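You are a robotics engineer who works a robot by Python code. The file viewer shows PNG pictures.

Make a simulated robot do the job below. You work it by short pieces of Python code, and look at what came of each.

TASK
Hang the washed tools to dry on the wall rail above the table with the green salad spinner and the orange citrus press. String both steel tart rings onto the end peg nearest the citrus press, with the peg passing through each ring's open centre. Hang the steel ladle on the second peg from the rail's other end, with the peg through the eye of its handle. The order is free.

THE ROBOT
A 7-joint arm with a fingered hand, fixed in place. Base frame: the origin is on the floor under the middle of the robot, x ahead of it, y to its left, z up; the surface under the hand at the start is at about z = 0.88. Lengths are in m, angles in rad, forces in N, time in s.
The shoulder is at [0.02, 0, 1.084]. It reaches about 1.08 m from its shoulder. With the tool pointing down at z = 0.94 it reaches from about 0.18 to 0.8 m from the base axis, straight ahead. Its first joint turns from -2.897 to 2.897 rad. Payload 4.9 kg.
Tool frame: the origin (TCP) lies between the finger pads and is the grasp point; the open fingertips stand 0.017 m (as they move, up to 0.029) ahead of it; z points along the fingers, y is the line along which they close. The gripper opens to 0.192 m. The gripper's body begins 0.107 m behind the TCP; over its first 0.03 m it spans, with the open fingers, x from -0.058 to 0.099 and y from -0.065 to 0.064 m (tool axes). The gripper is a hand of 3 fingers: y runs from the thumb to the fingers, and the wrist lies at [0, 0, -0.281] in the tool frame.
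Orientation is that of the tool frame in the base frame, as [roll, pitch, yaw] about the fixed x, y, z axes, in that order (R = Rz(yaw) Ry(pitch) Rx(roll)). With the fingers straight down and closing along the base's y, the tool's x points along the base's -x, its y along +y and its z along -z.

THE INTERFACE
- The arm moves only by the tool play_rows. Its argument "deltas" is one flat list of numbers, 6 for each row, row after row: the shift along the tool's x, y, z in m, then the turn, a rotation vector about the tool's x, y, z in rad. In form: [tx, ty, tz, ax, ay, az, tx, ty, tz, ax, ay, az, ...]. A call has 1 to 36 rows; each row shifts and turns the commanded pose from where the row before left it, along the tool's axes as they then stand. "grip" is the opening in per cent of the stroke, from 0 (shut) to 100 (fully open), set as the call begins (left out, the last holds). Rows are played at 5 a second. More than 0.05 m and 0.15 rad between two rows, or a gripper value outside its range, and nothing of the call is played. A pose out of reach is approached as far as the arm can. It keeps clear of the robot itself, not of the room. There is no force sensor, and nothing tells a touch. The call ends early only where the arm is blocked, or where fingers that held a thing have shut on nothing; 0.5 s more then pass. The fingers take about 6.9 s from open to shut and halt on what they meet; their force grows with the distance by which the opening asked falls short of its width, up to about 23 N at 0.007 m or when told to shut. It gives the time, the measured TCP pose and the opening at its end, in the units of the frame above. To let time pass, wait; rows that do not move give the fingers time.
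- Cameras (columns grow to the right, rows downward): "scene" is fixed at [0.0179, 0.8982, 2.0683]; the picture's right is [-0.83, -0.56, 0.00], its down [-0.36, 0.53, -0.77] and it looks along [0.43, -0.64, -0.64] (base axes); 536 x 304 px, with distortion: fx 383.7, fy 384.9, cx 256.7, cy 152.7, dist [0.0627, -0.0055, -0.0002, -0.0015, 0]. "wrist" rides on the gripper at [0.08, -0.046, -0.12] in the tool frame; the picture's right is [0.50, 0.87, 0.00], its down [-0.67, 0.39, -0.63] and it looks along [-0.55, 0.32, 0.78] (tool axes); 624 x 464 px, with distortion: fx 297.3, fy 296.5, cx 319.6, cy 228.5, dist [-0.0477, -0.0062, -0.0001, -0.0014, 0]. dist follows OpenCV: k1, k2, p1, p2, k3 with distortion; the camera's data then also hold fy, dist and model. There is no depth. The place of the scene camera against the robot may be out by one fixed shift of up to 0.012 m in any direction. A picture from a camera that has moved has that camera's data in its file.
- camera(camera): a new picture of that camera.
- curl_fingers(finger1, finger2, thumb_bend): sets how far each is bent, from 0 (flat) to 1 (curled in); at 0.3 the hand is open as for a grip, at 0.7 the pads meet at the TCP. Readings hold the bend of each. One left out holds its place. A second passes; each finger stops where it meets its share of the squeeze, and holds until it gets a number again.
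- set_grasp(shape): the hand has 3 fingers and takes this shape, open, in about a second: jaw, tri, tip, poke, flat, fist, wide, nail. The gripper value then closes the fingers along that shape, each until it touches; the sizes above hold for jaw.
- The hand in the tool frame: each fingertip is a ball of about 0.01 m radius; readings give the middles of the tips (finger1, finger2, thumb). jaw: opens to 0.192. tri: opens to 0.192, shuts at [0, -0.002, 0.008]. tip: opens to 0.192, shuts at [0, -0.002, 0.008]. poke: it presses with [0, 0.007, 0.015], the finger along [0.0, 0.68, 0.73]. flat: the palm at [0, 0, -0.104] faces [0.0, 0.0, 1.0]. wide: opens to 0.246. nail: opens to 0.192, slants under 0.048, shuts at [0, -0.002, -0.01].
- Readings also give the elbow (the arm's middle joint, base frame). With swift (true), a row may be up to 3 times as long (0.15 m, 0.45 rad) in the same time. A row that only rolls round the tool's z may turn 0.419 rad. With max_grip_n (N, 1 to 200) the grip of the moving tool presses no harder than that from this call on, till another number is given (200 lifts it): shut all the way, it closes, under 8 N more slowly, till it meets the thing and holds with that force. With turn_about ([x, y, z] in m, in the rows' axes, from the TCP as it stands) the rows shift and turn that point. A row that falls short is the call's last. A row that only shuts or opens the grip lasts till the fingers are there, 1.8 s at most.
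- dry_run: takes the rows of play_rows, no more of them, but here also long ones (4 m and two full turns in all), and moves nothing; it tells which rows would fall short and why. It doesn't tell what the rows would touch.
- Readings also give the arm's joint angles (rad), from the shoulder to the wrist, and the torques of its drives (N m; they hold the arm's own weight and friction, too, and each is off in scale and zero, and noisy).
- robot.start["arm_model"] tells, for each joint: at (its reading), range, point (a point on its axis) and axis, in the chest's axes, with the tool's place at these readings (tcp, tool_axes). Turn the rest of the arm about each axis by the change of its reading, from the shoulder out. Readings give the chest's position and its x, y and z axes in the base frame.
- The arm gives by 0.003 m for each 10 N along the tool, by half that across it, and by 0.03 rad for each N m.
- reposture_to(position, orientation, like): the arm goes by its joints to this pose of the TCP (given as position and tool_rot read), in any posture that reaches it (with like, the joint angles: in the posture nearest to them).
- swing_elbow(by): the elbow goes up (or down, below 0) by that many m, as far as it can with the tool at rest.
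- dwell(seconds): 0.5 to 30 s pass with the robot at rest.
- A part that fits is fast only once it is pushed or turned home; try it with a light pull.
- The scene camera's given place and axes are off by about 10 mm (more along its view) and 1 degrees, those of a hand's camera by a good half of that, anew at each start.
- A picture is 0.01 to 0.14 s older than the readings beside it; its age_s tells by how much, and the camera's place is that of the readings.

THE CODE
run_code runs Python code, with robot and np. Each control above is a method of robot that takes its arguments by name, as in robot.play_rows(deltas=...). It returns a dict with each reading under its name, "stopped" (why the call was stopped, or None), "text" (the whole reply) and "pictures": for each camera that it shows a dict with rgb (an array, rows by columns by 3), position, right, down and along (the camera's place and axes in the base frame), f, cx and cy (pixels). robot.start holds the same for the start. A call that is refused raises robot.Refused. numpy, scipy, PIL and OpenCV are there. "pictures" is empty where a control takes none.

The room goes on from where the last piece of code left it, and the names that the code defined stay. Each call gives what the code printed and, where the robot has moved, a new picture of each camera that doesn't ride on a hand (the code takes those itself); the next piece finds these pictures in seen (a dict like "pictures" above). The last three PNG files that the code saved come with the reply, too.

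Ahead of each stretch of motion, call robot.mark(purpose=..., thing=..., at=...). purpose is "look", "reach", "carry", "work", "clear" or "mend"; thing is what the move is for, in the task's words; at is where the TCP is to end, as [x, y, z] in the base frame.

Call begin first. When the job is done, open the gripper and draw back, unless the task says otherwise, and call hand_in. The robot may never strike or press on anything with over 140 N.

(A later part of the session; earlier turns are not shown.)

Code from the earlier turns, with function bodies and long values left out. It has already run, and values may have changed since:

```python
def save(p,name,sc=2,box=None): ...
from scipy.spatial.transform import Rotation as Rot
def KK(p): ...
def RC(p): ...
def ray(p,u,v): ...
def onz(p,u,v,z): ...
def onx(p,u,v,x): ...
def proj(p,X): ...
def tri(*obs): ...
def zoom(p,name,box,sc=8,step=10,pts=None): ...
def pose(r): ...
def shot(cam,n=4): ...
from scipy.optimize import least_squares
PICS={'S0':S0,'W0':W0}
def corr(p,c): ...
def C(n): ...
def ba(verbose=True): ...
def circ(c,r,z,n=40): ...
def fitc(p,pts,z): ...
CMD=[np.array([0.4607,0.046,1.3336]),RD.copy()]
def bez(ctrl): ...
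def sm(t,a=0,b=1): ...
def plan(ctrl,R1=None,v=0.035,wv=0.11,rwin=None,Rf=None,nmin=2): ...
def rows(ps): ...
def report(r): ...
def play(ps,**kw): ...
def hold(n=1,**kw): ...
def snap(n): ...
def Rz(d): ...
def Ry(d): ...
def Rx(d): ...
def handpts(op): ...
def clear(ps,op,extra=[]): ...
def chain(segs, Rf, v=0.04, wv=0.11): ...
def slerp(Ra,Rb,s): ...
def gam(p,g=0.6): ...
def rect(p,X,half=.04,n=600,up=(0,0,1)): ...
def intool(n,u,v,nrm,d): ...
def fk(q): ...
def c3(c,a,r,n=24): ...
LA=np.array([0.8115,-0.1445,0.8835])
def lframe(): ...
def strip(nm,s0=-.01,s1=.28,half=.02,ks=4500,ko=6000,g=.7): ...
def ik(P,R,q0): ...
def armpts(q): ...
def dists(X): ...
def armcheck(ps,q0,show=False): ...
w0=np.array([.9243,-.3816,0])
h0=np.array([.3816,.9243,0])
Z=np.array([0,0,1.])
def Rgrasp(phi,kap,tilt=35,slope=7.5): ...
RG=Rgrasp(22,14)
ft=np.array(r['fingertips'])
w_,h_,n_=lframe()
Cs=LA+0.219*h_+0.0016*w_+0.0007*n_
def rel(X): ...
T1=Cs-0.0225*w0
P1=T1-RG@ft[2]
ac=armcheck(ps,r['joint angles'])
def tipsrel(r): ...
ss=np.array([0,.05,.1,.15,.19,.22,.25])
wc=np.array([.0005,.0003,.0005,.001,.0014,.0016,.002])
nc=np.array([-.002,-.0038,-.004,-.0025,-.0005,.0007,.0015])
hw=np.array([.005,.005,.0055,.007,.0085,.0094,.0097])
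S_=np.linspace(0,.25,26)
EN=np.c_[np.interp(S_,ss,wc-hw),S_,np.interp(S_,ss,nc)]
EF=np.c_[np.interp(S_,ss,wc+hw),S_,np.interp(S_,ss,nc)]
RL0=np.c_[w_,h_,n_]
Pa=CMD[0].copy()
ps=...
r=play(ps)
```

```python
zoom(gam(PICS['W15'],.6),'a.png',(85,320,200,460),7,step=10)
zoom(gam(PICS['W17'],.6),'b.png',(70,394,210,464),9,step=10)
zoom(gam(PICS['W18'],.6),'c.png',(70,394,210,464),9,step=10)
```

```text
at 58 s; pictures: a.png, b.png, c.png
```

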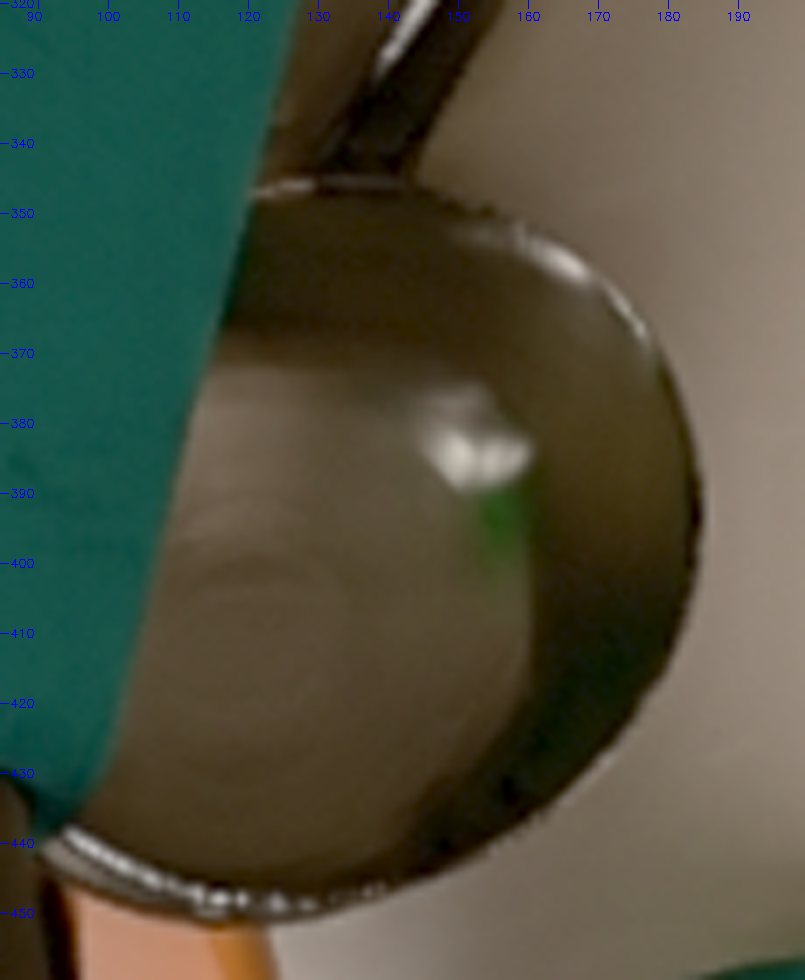

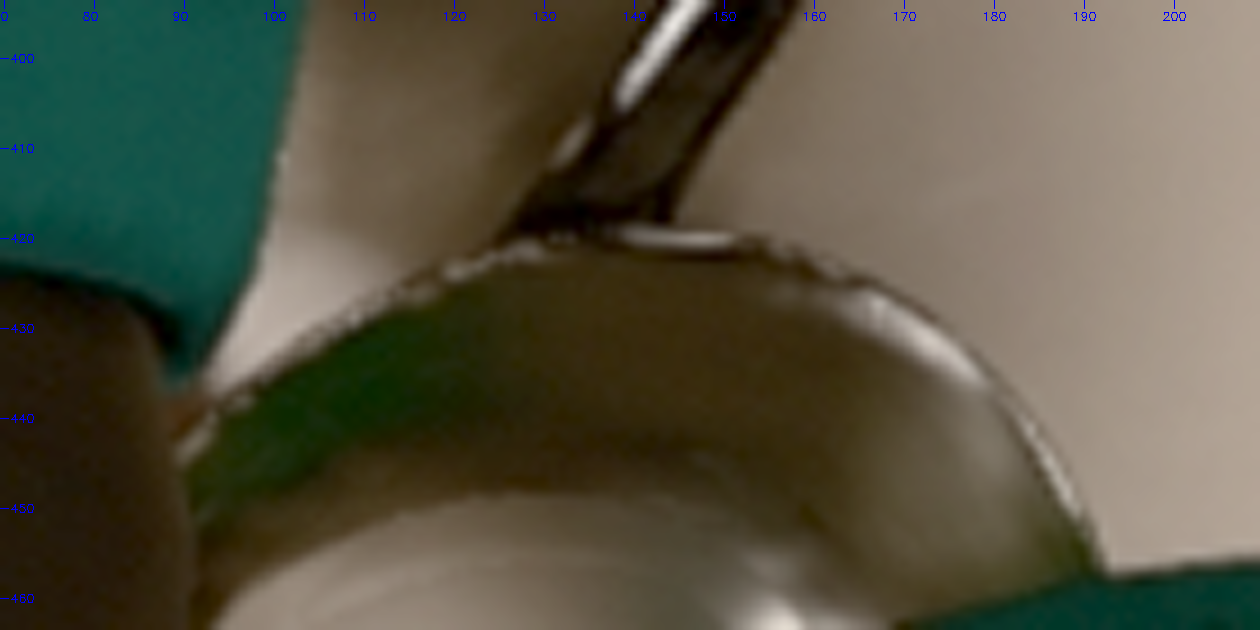

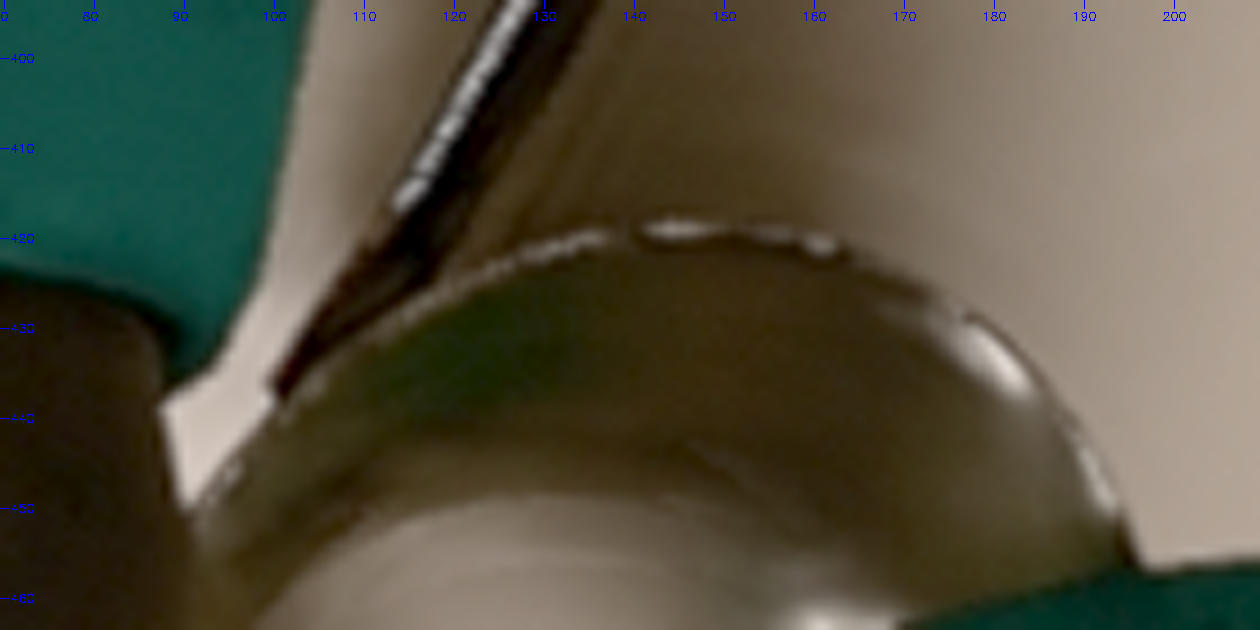

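```python
def lmodel(m):
    sh,Rh,Lr,fl,hwA,hwR,Rb,sb,tb,dhw=m
    S=np.linspace(0,sh,40);N=np.interp(S,ss,nc);HW=np.interp(S,ss,hw)+dhw*S/sh
    a=np.linspace(0,np.pi-fl,20)[1:];S2=sh+Rh*np.sin(a);N2=N[-1]-Rh+Rh*np.cos(a);H2=np.interp(a,[0,np.pi/2,np.pi-fl],[HW[-1],hwA,hwR+.0005])
    t=np.r_[np.linspace(0,Lr-hwR,5)[1:],Lr-hwR+hwR*np.sin(np.linspace(0,np.pi/2,7)[1:])];H3=np.r_[np.full(4,hwR),hwR*np.cos(np.linspace(0,np.pi/2,7)[1:])]
    S3=S2[-1]-t*np.cos(fl);N3=N2[-1]-t*np.sin(fl)
    S=np.r_[S,S2,S3];N=np.r_[N,N2,N3];HW=np.r_[HW,H2,H3]
    b=np.linspace(0,2*np.pi,61);up=Rb*(1-np.cos(b))
    return dict(n=np.c_[-HW,S,N],f=np.c_[HW,S,N],r=np.c_[Rb*np.sin(b),sb+up*np.sin(tb),nc[0]+up*np.cos(tb)])
def pdist(pts,poly):
    pts=np.array(pts,float)[:,None];a=poly[:-1][None];d=(poly[1:]-poly[:-1])[None];t=np.clip(((pts-a)*d).sum(-1)/((d*d).sum(-1)+1e-12),0,1)
    v=pts-a-t[...,None]*d;D=np.linalg.norm(v,axis=-1);i=D.argmin(1);k=np.arange(len(i));return D[k,i]*np.sign(v[k,i,0]*d[0,i,1]-v[k,i,1]*d[0,i,0])
ED={'W17':dict(n=[(285,189),(300,166),(311,150),(320,137),(327,126),(317,110),(308,120),(303,128),(302.5,136),(307,142),(255,227),(218,283),(187,326),(133,409),(144,393)],f=[(355.5,140),(352,151),(343,163),(272,245),(244,281),(200,331),(158,394),(146,413),(313,143)],r=[(90,443),(108,428.5),(125,421),(145,419),(165,425),(180,436),(192,456)]),
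 'W15':dict(n=[(238,155),(250,139),(262,119),(270,104),(276,78),(269,87),(265.5,97),(137,330)],f=[(270,156),(286,133),(300,114),(305,102),(143,343),(155,322)],r=[(121,346.5),(135,345),(160,352.5),(177,367),(184.5,392),(178,418),(155,440),(125,449.5),(108,446),(95,439)]),
 'W10':dict(n=[(207,392),(220,399.5),(231,405),(242,403),(244.3,397),(242,392),(235,386),(229,384)],f=[(225,389),(231,395.5),(231.5,402),(226,413),(212,406)]),
 'W9':dict(n=[(222,340.5),(235,349.5),(251.5,354),(253.3,349.5),(250,343.5),(245,339),(240,337.8)],f=[(236,342),(240,348),(235,362),(222,356)]),
 'W3':dict(r=[(111,446.5),(118,429),(127,407),(137,391),(143.5,387),(141,400),(133,418),(122,435)]),
 'W18':dict(n=[(291,175),(299,167),(310,154),(321,140),(327,130),(327.5,118),(324,106),(318,99),(311,97),(305,100),(296,107),(286,116),(283.5,124),(286,130),(273,198),(249,229),(203,291),(150,356),(125,394),(113,416)],f=[(298,130.5),(305,126),(314,118),(322,112),(342.5,132),(340,141),(333,151),(322,163),(312,174),(268,228),(237,260),(195,314),(136,394),(123,415)],r=[(92,450),(104,436),(120,424.5),(145,418.5),(165,422),(180,430),(191,444),(196,456)])}
def edres(nm,M,O,R,cam=None):
    cam=cam or C(nm);return np.concatenate([pdist(p,proj(cam,O+M[k]@R.T)) for k,p in ED[nm].items()])
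m0=np.array([.253,.0115,.016,.1,.008,.006,.039,0,0,0]);stat=['W17','W15','W10','W9','W3']
def f(x,rep=False):
    M=lmodel(x[:10]);O=LA+x[10:13];R=RL0@Rot.from_rotvec(x[13:16]).as_matrix();r=[(x[:10]-m0)/[.01,.003,.006,.3,.002,.002,.004,.001,.2,.001]]
    for i,nm in enumerate(stat):
        d=x[16+3*i:19+3*i];cam=corr(C(nm),np.r_[d,0,0,0]);e=edres(nm,M,O,R,cam);r+=[e/.8,d/(.0003 if nm=='W17' else .001)]
        if rep:print(nm,np.round(e.std(),2),d)
    e=edres('W18',M,LA+x[31:34],RL0@Rot.from_rotvec(x[34:37]).as_matrix());r.append(e/.8)
    if rep:print('W18',np.round(e,1))
    return np.concatenate(r)
s=least_squares(f,np.r_[m0,np.zeros(21),0,0,.005,0,.5,-.05],loss='soft_l1',x_scale=np.r_[[.01]*37]);x=s.x;f(x,True)
print('shape',x[:10],'static',x[10:16],'now',x[31:34],np.degrees(x[34:37]))
LMOD=lmodel(x[:10]);mL=x[:10].copy();OL=LA+x[31:34];RL=RL0@Rot.from_rotvec(x[34:37]).as_matrix()
OS=LA+x[10:13];RS=RL0@Rot.from_rotvec(x[13:16]).as_matrix()
allp=np.vstack(list(LMOD.values()))
def lows(O,R): return [round(float((O+Q@R.T)[:,2].min()),4) for Q in (np.vstack([LMOD['n'][40:],LMOD['f'][40:]]),LMOD['r'])]
print('low static',lows(OS,RS),'now',lows(OL,RL))
P,R=pose(r);print('tips in ladle frame',(P+np.array(r['fingertips'])@R.T-OL)@RL)
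zoom(gam(PICS['W18'],.6),'a.png',(70,80,370,464),3,step=20,pts=proj(C('W18'),OL+allp@RL.T))
zoom(gam(PICS['W18'],.6),'b.png',(210,80,350,250),6,step=10,pts=proj(C('W18'),np.vstack([OL+allp@RL.T,P+np.array(r['fingertips'])@R.T])))
```

```text
W17 0.96 [-0.0001 -0.      0.    ]
W15 0.61 [ 0.0009  0.0014 -0.0002]
W10 0.63 [ 0.0001 -0.0002  0.0003]
W9 0.75 [ 0.0001  0.0012 -0.0002]
W3 0.74 [0.0003 0.0001 0.0001]
W18 [ 1.  -0.4 -1.2 -1.3 -0.4  2.   1.4 -0.8 -1.6  0.2  0.4 -0.8  0.1  0.3
  1.1  1.  -0.9  3.3  2.5  1.   2.   1.7  1.2 -0.9 -0.3 -0.3 -0.7  0.2
  1.   0.3  2.9  0.6  0.1 -0.4 -2.6 -1.8 -0.6 -0.4 -0.1  0.9  0.4 -0.1]
shape [ 0.2507  0.0095  0.0126  0.2238  0.0098  0.009   0.0426 -0.0003 -0.0687
  0.0004] static [-0.0001  0.0014  0.0026 -0.0136 -0.0048 -0.0211] now [0.0031 0.0008 0.0042] [ 0.0396 31.1909 -3.0708]
low static [0.8819, 0.8841] now [0.8835, 0.8798]
tips in ladle frame [[-0.0073  0.2216  0.0137]
 [-0.004   0.2089  0.0125]
 [-0.0086  0.2142 -0.0129]]
at 58 s; pictures: a.png, b.png
```

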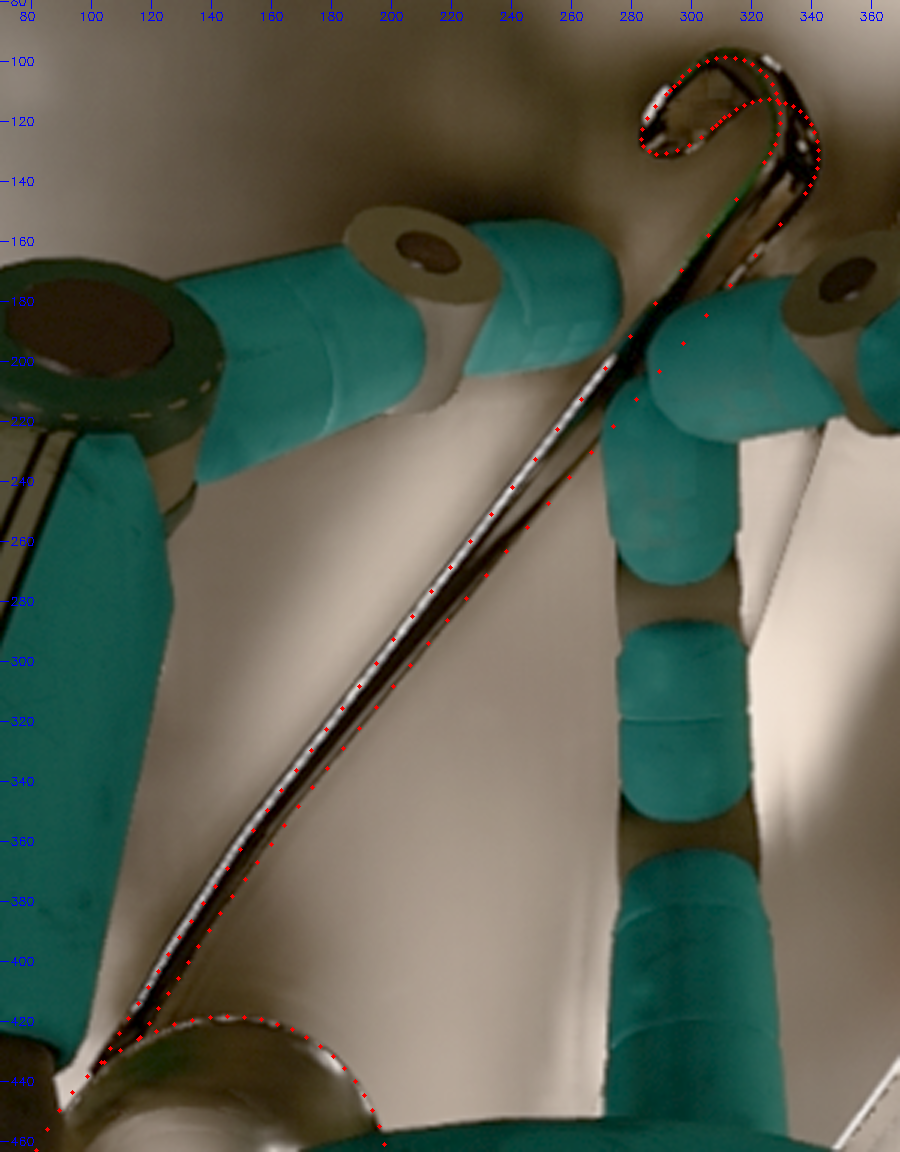

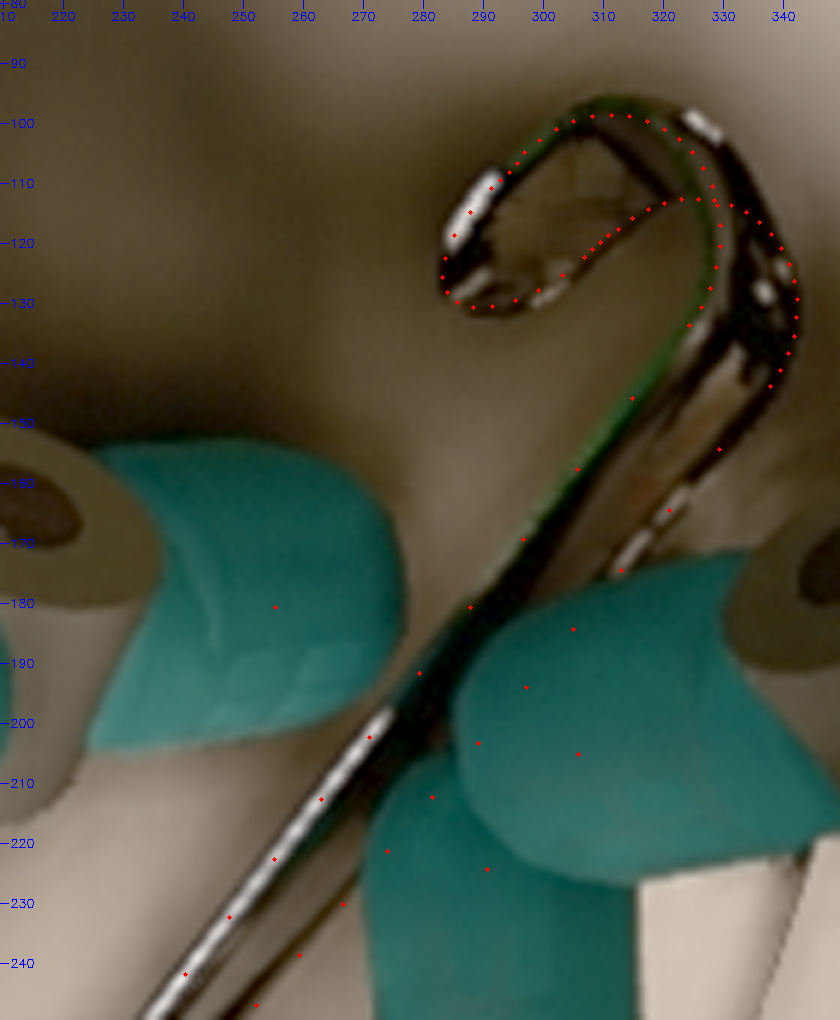

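```python
Pa=CMD[0].copy()
ps=[(Pa+w0*a+Z*b,RG) for a,b in ((0,.0015),(.0005,.0032),(.0025,.0036),(.0055,.0035),(.008,.003),(.010,.0028),(.011,.0028))]
print(robot.dry_run(deltas=rows(ps))['text'])
r=play(ps);print(tipsrel(r))
snap('W19');zoom(gam(PICS['W19'],.6),'a.png',(70,80,370,464),3,step=20)
zoom(gam(PICS['W19'],.6),'b.png',(210,70,350,250),6,step=10)
```

```text
every row is in reach
fingertips at the last pose, as now bent (base frame): [[0.919, 0.051, 0.918], [0.916, 0.039, 0.914], [0.904, 0.053, 0.895]]
t 60.3 stopped None pos [0.9246 0.0442 0.9124] err [ 0.0004 -0.0006 -0.0001] rerr [ 0.0055 -0.0014  0.0002] open 0.0044 
 tips [[0.0074, -0.0021, -0.0083], [-0.0064, -0.0022, -0.0077], [-0.0008, -0.0203, -0.0011]] bend [0.75, 0.76, 0.63] 
 q [-0.089, 1.19, 0.162, 0.269, 0.134, 1.045, 0.284] tau [-0.43, -28.99, -26.22, -17.07, -0.95, -1.09, 0.17]
[[ 0.0246  0.0035  0.0395]
 [ 0.0275 -0.0093  0.0354]
 [ 0.0121 -0.0036  0.0239]]
at 60 s; pictures: scene, a.png, b.png
```

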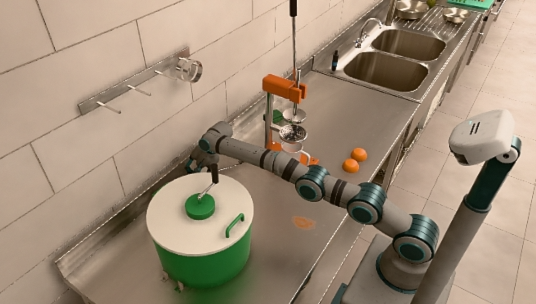

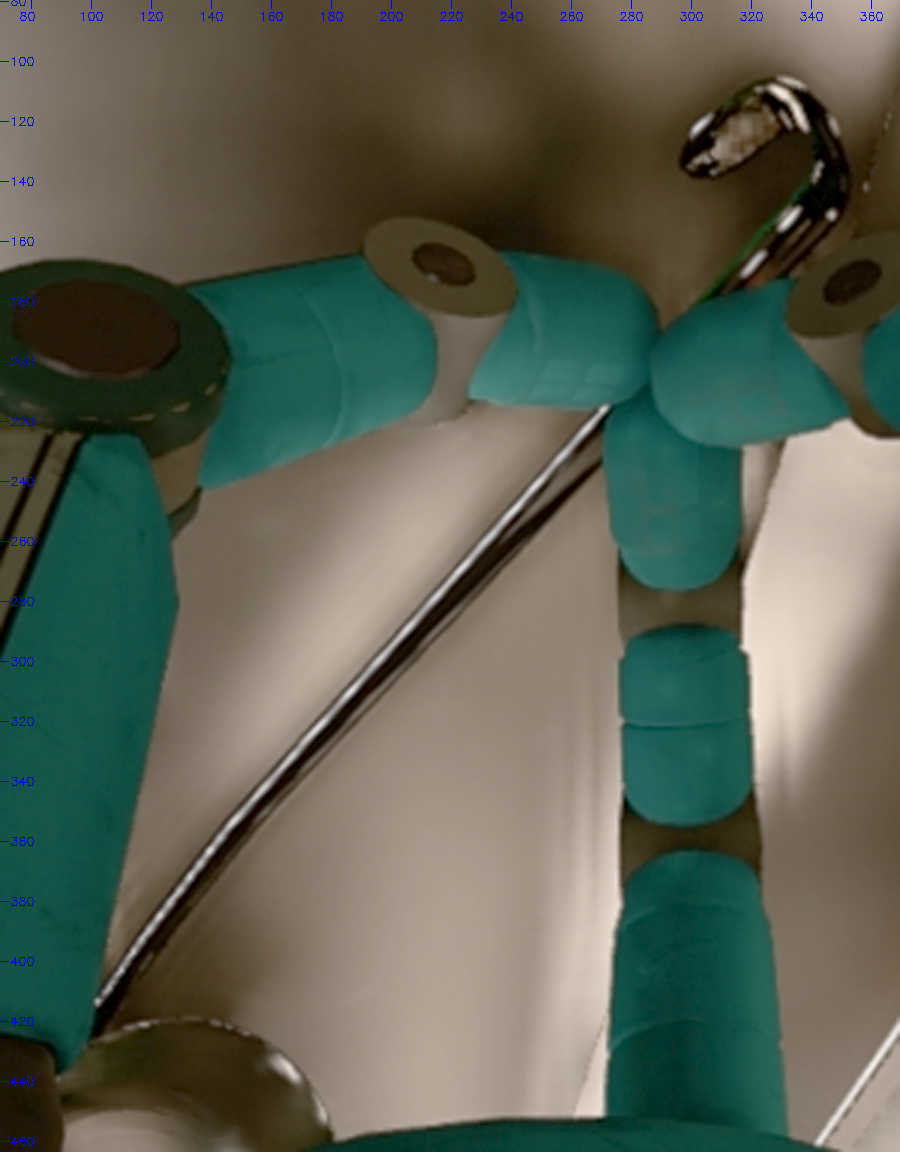

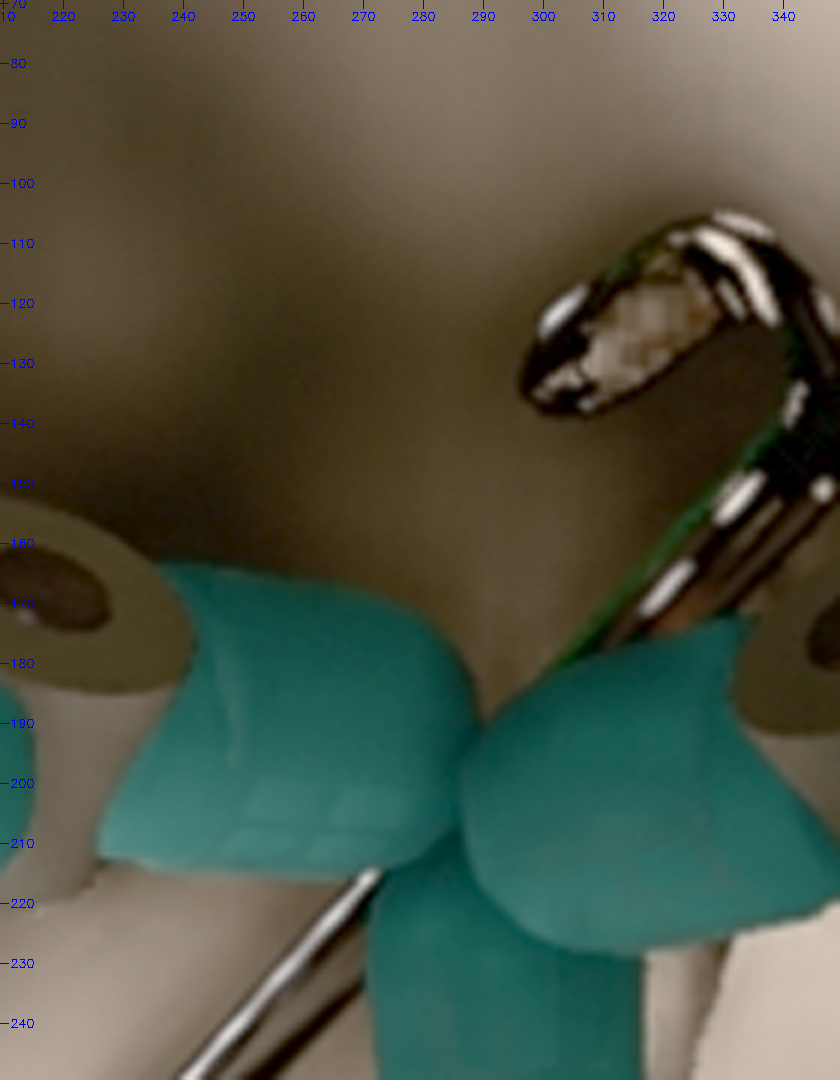

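```python
zoom(gam(PICS['W19'],.5),'a.png',(280,95,365,190),10,step=10)
zoom(gam(PICS['W19'],.6),'b.png',(80,300,220,464),6,step=10)
```

```text
at 60 s; pictures: a.png, b.png
```

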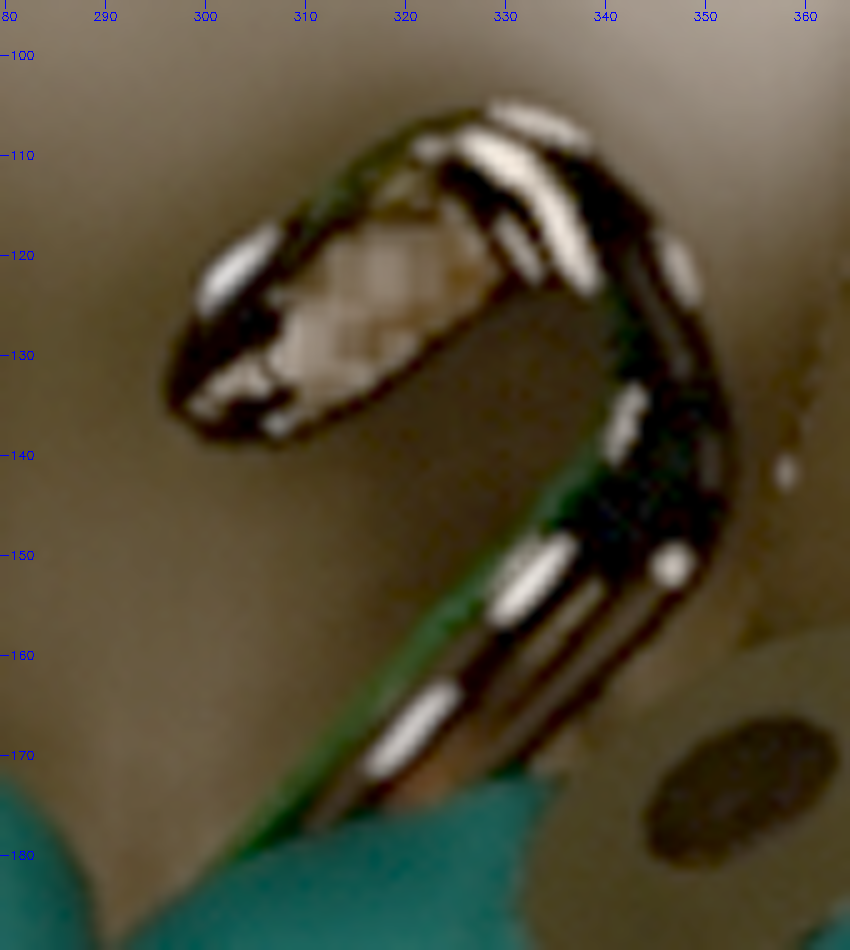

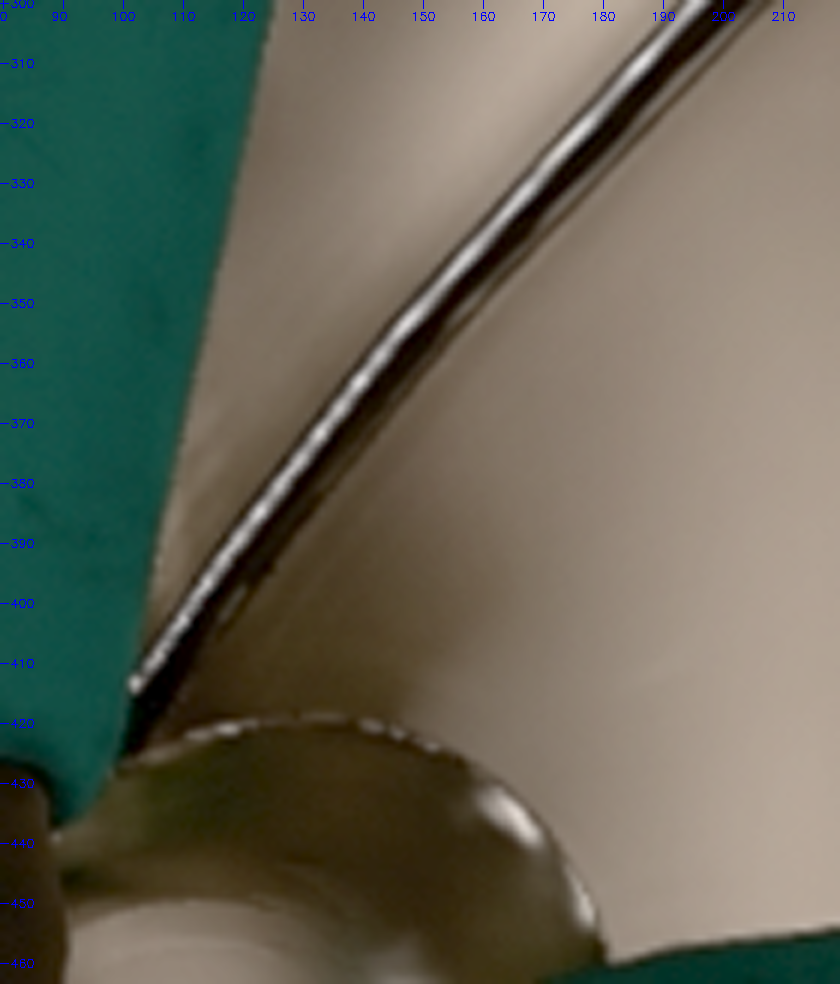

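```python
ED['W19']=dict(n=[(304,178),(314,167),(324,156),(335,145),(341,136),(341,127),(336,116),(329,109),(322,108),(312,114),(303,121.5),(297,131),(299,137),(270,216),(240,249),(195,300),(160,339),(139,363),(118,391),(102,413)],f=[(307,138),(316,133),(324,127),(330,123.5),(353,142),(349,152),(341,162),(332,170),(270,234),(208,300),(172,337),(150,362),(118,402)],r=[(89,439),(100,426),(115,421),(133,418.5),(152,423),(165,431),(175,443),(180,457)])
def fitpose(nms,O,R,rep=True):
    M=LMOD;c=np.array([0,.22,0]);Cw=O+R@c
    def un(x): R2=R@Rot.from_rotvec(x[3:]).as_matrix();return Cw+x[:3]-R2@c,R2
    s=least_squares(lambda x:np.concatenate([edres(n,M,*un(x)) for n in nms]),np.zeros(6),loss='soft_l1',x_scale=.01)
    if rep:print('rms',s.fun.std().round(2),'sd',np.sqrt(np.diag(np.linalg.pinv(s.jac.T@s.jac))))
    return un(s.x)
def lrep(r,O,R):
    P,Rt=pose(r);print('rot',np.degrees(Rot.from_matrix(RS.T@R).as_rotvec()),'low',lows(O,R),'centre',rel(O+R@[0,.215,0]),'near',rel(O+R@[-.0095,.215,0]));print('tips in ladle frame',(P+np.array(r['fingertips'])@Rt.T-O)@R)
OL,RL=fitpose(['W19'],OL+[.003,0,0],Rz(-4)@RL);lrep(r,OL,RL)
zoom(gam(PICS['W19'],.6),'a.png',(70,80,370,464),3,step=20,pts=proj(C('W19'),OL+allp@RL.T))
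```

```text
rms 1.17 sd [0.0011 0.0004 0.0015 0.0039 0.0128 0.0081]
rot [ 2.0238 29.9209 -5.3346] low [0.8853, 0.8796] centre [ 0.0271 -0.0018  0.0221] near [ 0.0189 -0.0012  0.0268]
tips in ladle frame [[-0.0112  0.2213  0.0131]
 [-0.0058  0.2086  0.0126]
 [-0.0137  0.2116 -0.0056]]
at 60 s; pictures: a.png
```

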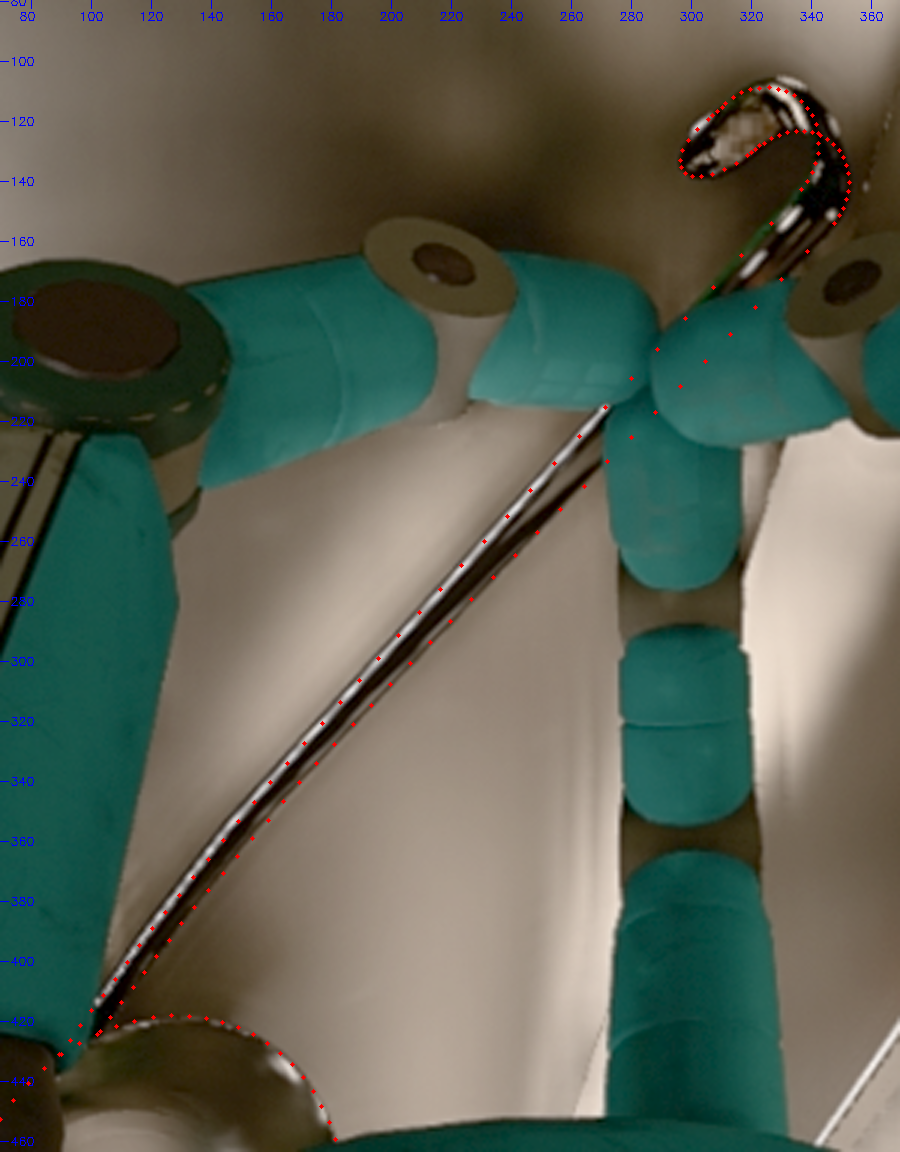

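```python
robot.mark(purpose='mend',thing='steel ladle',at=[0.923,0.045,0.909])
Pa=CMD[0].copy()
r=play([(Pa+w0*a+Z*b,RG) for a,b in ((0,0),(0,0),(0,-.0005),(0,-.001),(0,-.0015))],grip=10);print(tipsrel(r))
snap('W20');zoom(gam(PICS['W20'],.6),'a.png',(70,80,400,464),3,step=20)
zoom(gam(PICS['W20'],.6),'b.png',(240,80,380,250),6,step=10)
```

```text
t 64.8 stopped None pos [0.925  0.0433 0.911 ] err [ 0.0008 -0.0015  0.    ] rerr [ 0.001  -0.0015 -0.002 ] open 0.0212 
 tips [[0.0091, 0.0029, 0.0031], [-0.0072, 0.0023, 0.0003], [0.0004, -0.0126, 0.0032]] bend [0.71, 0.73, 0.66] 
 q [-0.087, 1.194, 0.161, 0.267, 0.133, 1.044, 0.284] tau [0.26, -26.47, -23.27, -14.56, -0.83, -1.01, 0.05]
[[ 0.0335  0.0085  0.0304]
 [ 0.0353 -0.0079  0.0285]
 [ 0.0212 -0.0011  0.022 ]]
at 65 s; pictures: scene, a.png, b.png
```

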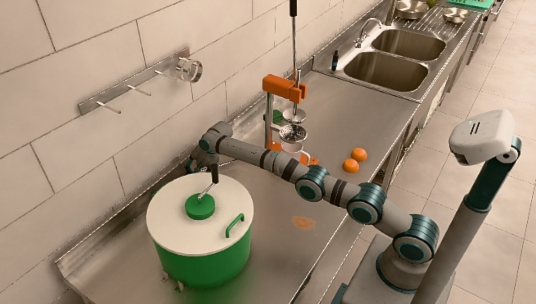

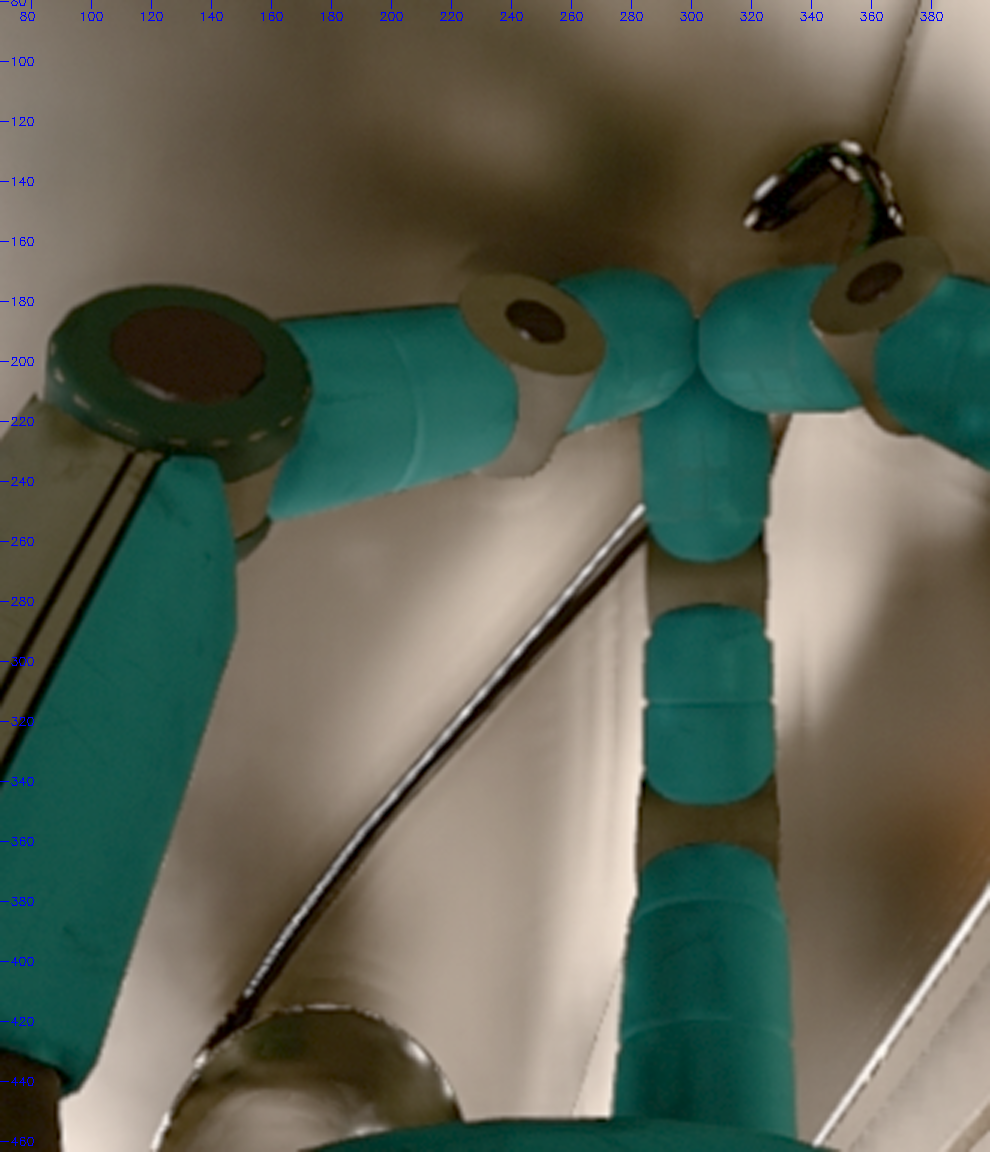

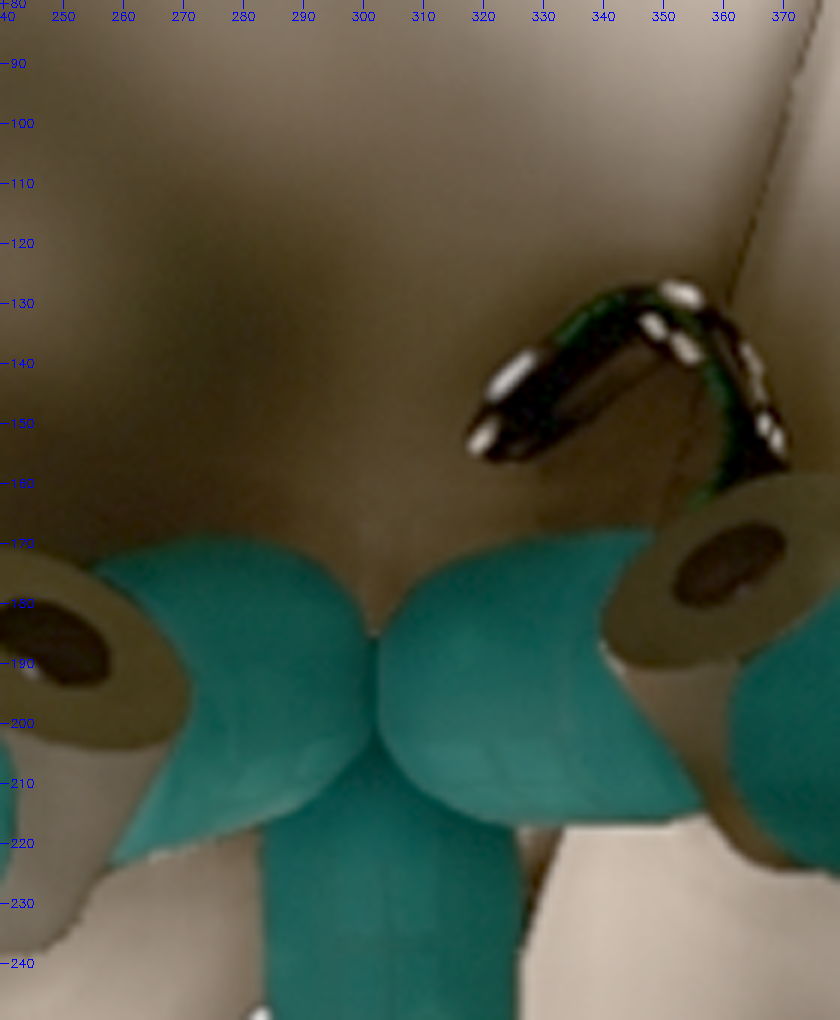

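```python
ED['W20']=dict(n=[(356,163),(360,157),(360.5,150),(358,141),(353,132),(346,128.5),(340,130),(332,136.5),(323,144),(319,152),(283,249),(250,290),(217,327),(180,371),(151,412)],f=[(326,156),(334,151),(345,144),(370,155),(285,259),(250,297),(215,336),(180,379)],r=[(120,462),(127,444),(138,430),(160,418),(180,414.5),(200,422),(213,435),(223,452)])
OL,RL=fitpose(['W20'],OL+[.025,-.01,0.005],RL@Ry(15));lrep(r,OL,RL)
print(OL,RL,(OL+allp@RL.T).max(0),(OL+allp@RL.T).min(0))
snap('S20')
print('splash foot',[onz(C('W15'),u,v,.883) for u,v in ((371,2),(343,110),(312,220))])
zoom(gam(PICS['W20'],.6),'a.png',(0,0,624,464),2,step=50,pts=proj(C('W20'),OL+allp@RL.T))
zoom(PICS['S20'],'b.png',(170,100,290,200),8,pts=proj(C('S20'),OL+allp[::3]@RL.T))
```

```text
rms 0.86 sd [0.0016 0.0006 0.002  0.0032 0.0179 0.0117]
rot [ 0.5213 29.8473 -1.8128] low [0.8833, 0.8799] centre [ 0.0474 -0.0038  0.0203] near [ 0.0391 -0.0036  0.0251]
tips in ladle frame [[-0.0172  0.2271  0.0009]
 [-0.0145  0.2108  0.0015]
 [-0.0236  0.2163 -0.0117]]
[ 0.8462 -0.1585  0.8874] [[ 0.7975  0.4298  0.4235]
 [-0.3441  0.9005 -0.266 ]
 [-0.4957  0.0664  0.866 ]] [0.9643 0.0816 0.9645] [ 0.8241 -0.1924  0.8799]
splash foot [array([0.9656, 0.1578, 0.883 ]), array([0.9665, 0.0848, 0.883 ]), array([ 0.9651, -0.0173,  0.883 ])]
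at 65 s; pictures: a.png, b.png
```

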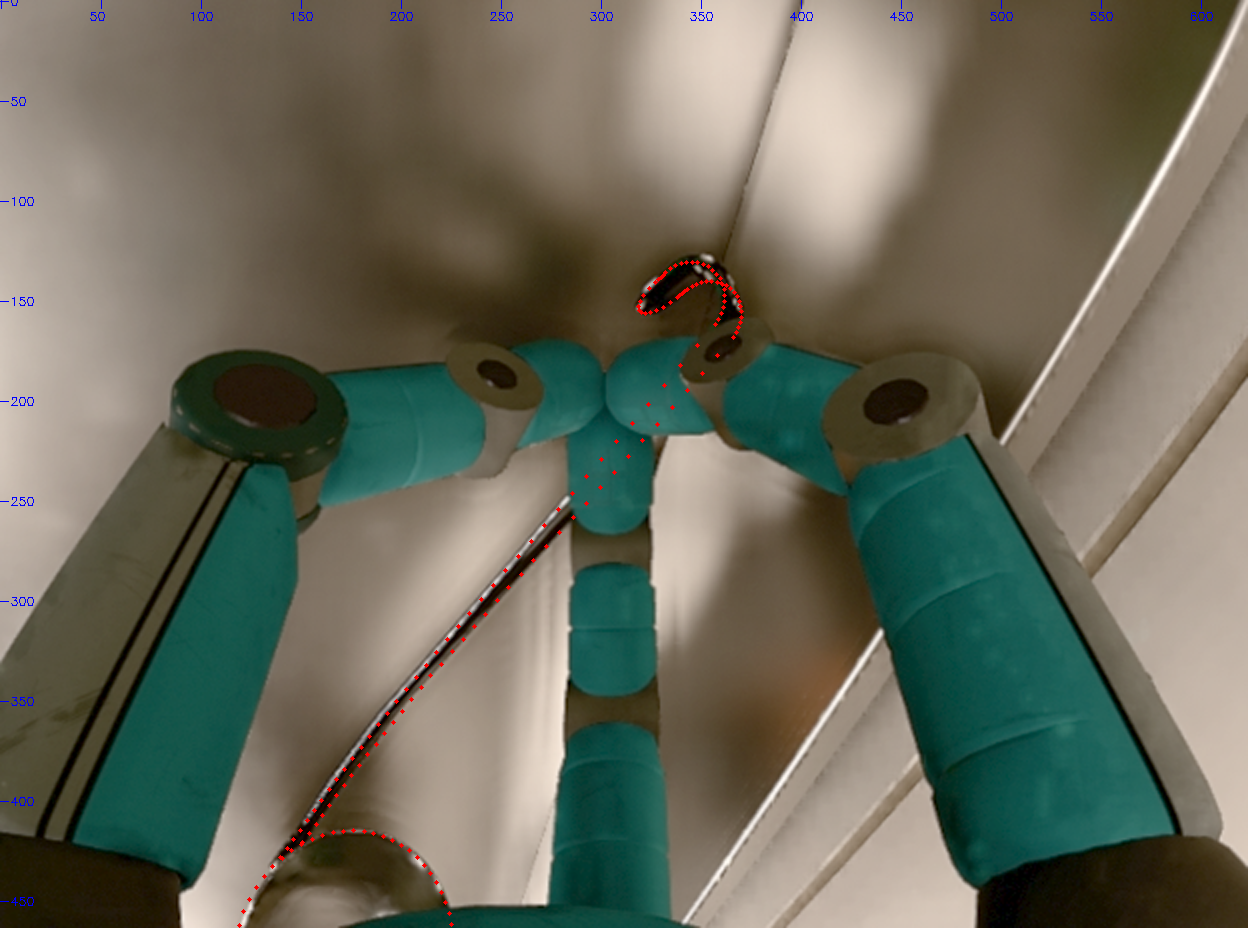

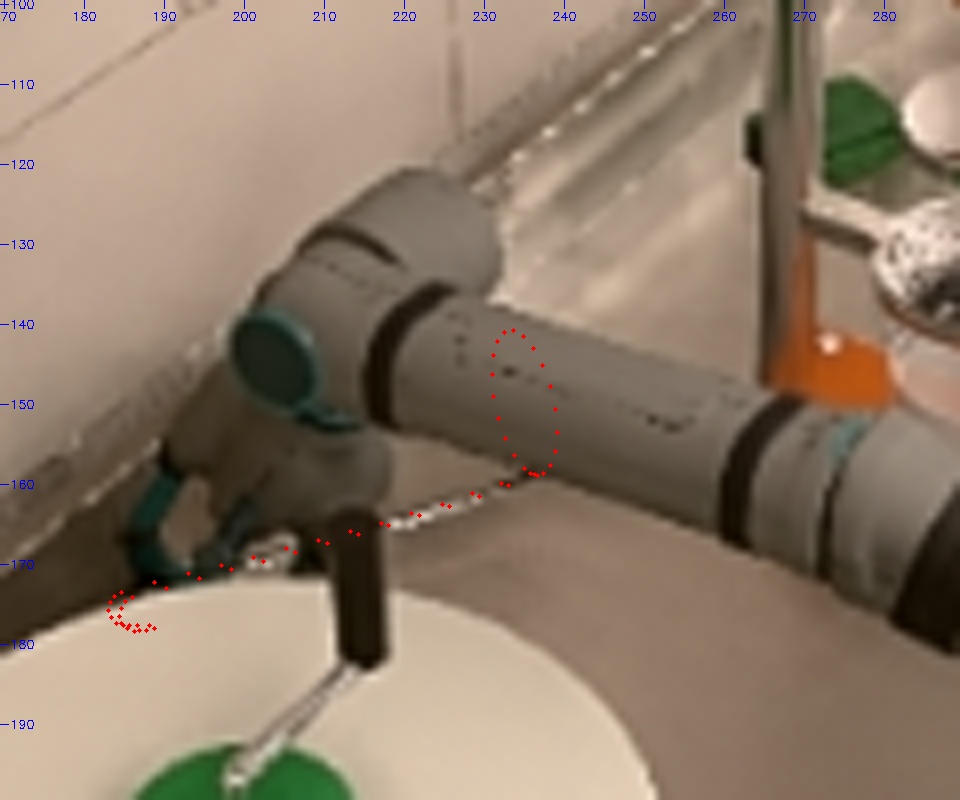

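```python
def hframe(az):
    a=np.radians(az);return np.array([np.cos(a),-np.sin(a),0]),np.array([np.sin(a),np.cos(a),0])
def Rg(az,phi,th):
    w,h=hframe(az);p=np.radians(phi);R=np.c_[h,w*np.cos(p)+Z*np.sin(p),w*np.sin(p)-Z*np.cos(p)];return R@Ry(th)
ft=np.array(r['fingertips']);qn=r['joint angles']
w1,h1=hframe(25.5)
RP=Rg(20,25,6);print(RP[:,2])
Cp=OL+RL@[0,.125,-.003];print(Cp)
Tp=Cp+.024*w1;Tp[2]=.8945;Pp=Tp-RP@ft[2]
Pa=CMD[0].copy()
ps=plan([Pa+[-.015,0,.05],Pp+[0,0,.06],Pp],RP,v=.018,rwin=(0,.7));d=robot.dry_run(deltas=rows(ps));print(Pp,len(ps),d['text'],armcheck(ps,qn),clear(ps,0))
for P,R in ps: print(P,((P+ft@R.T-OL)@RL)[:,[0,2]].ravel())
w2,h2=hframe(18)
Pe=Pp-w2*.043
print(armcheck([(Pe,RP)],qn),clear([(Pe,RP)],0))
for az in (14,10,6):
  for phi,th in ((22,6),(18,6),(25,6)):
    w,h=hframe(az);Gq=OL+.2*h;Gq[2]=.90;R=Rg(az,phi,th);print(az,phi,th,armcheck([(Gq-R@[0,0,.008]+[0,0,.04],R),(Gq-R@[0,0,.008],R)],qn))
```

```text
[ 0.4307 -0.0455 -0.9013]
[ 0.8987 -0.0452  0.8931]
[ 0.9296 -0.0596  0.9027] 12 every row is in reach
fingertips at the last pose, as now bent (base frame): [[0.936, -0.052, 0.901], [0.929, -0.067, 0.9], [0.92, -0.056, 0.893]] (array([-0.027 ,  1.4796, -0.2157,  0.3199, -0.064 ,  1.1131,  0.3682]), {'lid': 0.054, 'hub': 0.136, 'crank': 0.088, 'lh': 0.158, 'press': 0.108, 'lever': 0.177, 'wall': 0.039, 'splash': 0.057, 'rings': 0.114, 'peg3': 0.19}) {'spin': (0.057, 1, 13), 'crank': (0.174, 1, 13), 'press': (0.101, 11, 15), 'lever': (0.182, 11, 15), 'pbase': (0.139, 11, 12), 'wall': (0.012, 10, 2), 'splash': (-0.008, 10, 2)}
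[0.9235 0.0447 0.9137] [-0.0202  0.0022 -0.0175  0.0027 -0.0266 -0.0105]
[0.9214 0.0431 0.9215] [-0.0252  0.0086 -0.0226  0.0091 -0.0316 -0.0041]
[0.9193 0.036  0.9331] [-0.0299  0.0195 -0.0277  0.0203 -0.0365  0.0069]
[0.9188 0.0224 0.9425] [-0.0299  0.0309 -0.0284  0.032  -0.0368  0.0184]
[0.9198 0.0064 0.9472] [-0.0255  0.0395 -0.0247  0.0409 -0.0327  0.0271]
[ 0.9216 -0.0101  0.9479] [-0.0184  0.0451 -0.0182  0.0468 -0.0258  0.0329]
[ 0.9239 -0.0263  0.9449] [-0.0092  0.0477 -0.0095  0.0496 -0.0169  0.0355]
[ 0.9263 -0.0411  0.9379] [ 0.0013  0.0466  0.0009  0.0484 -0.0063  0.0343]
[ 0.9283 -0.0528  0.9263] [0.0127 0.0405 0.0123 0.0424 0.005  0.0283]
[ 0.9293 -0.0584  0.9137] [0.0217 0.0315 0.0213 0.0333 0.014  0.0193]
[ 0.9296 -0.0596  0.9054] [0.0264 0.0248 0.026  0.0266 0.0187 0.0125]
[ 0.9296 -0.0596  0.9027] [0.0278 0.0224 0.0274 0.0243 0.0201 0.0102]
(array([-0.046 ,  0.8865,  0.4082,  0.5101, -0.084 ,  0.8951,  0.4098]), {'lid': 0.057, 'hub': 0.162, 'crank': 0.116, 'lh': 0.183, 'press': 0.105, 'lever': 0.188, 'wall': 0.08, 'splash': 0.081, 'rings': 0.168, 'peg3': 0.249}) {'spin': (0.092, 0, 13), 'crank': (0.193, 0, 15), 'press': (0.111, 0, 15), 'lever': (0.172, 0, 15), 'pbase': (0.122, 0, 6), 'wall': (0.053, 0, 2), 'splash': (0.033, 0, 2)}
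14 22 6 (array([-0.1316,  1.0029,  0.3163,  0.4035, -0.0465,  1.024 ,  0.3719]), {'lid': 0.032, 'hub': 0.107, 'crank': 0.061, 'lh': 0.141, 'press': 0.164, 'lever': 0.232, 'wall': 0.071, 'splash': 0.078, 'rings': 0.117, 'peg3': 0.191})
14 18 6 (array([-0.1228,  1.2585, -0.0446,  0.4347, -0.0141,  1.1627,  0.354 ]), {'lid': 0.042, 'hub': 0.113, 'crank': 0.066, 'lh': 0.143, 'press': 0.159, 'lever': 0.223, 'wall': 0.061, 'splash': 0.071, 'rings': 0.102, 'peg3': 0.176})
14 25 6 (array([-0.1382,  0.8972,  0.3974,  0.4948, -0.0762,  0.9096,  0.3927]), {'lid': 0.019, 'hub': 0.102, 'crank': 0.057, 'lh': 0.139, 'press': 0.169, 'lever': 0.239, 'wall': 0.078, 'splash': 0.083, 'rings': 0.128, 'peg3': 0.203})
10 22 6 (array([-0.1275,  0.9007,  0.3701,  0.5036, -0.0136,  0.9702,  0.2872]), {'lid': 0.022, 'hub': 0.11, 'crank': 0.064, 'lh': 0.147, 'press': 0.164, 'lever': 0.234, 'wall': 0.084, 'splash': 0.087, 'rings': 0.126, 'peg3': 0.197})
10 18 6 (array([-0.1202,  1.0581,  0.2505,  0.3731,  0.0117,  1.1296,  0.2749]), {'lid': 0.028, 'hub': 0.115, 'crank': 0.068, 'lh': 0.147, 'press': 0.158, 'lever': 0.225, 'wall': 0.075, 'splash': 0.08, 'rings': 0.11, 'peg3': 0.179})
10 25 6 (array([-0.133 ,  0.8152,  0.4281,  0.589 , -0.0366,  0.8626,  0.3019]), {'lid': 0.018, 'hub': 0.105, 'crank': 0.06, 'lh': 0.145, 'press': 0.168, 'lever': 0.24, 'wall': 0.091, 'splash': 0.093, 'rings': 0.138, 'peg3': 0.209})
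6 22 6 (array([-0.1219,  0.8217,  0.4027,  0.5904,  0.0225,  0.93  ,  0.1965]), {'lid': 0.011, 'hub': 0.114, 'crank': 0.067, 'lh': 0.154, 'press': 0.163, 'lever': 0.236, 'wall': 0.097, 'splash': 0.097, 'rings': 0.135, 'peg3': 0.201})
6 18 6 (array([-0.1162,  0.9463,  0.321 ,  0.4684,  0.0392,  1.0775,  0.1916]), {'lid': 0.017, 'hub': 0.119, 'crank': 0.071, 'lh': 0.154, 'press': 0.158, 'lever': 0.228, 'wall': 0.088, 'splash': 0.089, 'rings': 0.118, 'peg3': 0.183})
6 25 6 (array([-0.1262,  0.7484,  0.4479,  0.6703,  0.0073,  0.8272,  0.204 ]), {'lid': 0.008, 'hub': 0.11, 'crank': 0.064, 'lh': 0.151, 'press': 0.168, 'lever': 0.234, 'wall': 0.104, 'splash': 0.103, 'rings': 0.149, 'peg3': 0.214})
at 65 s; pictures: scene
```

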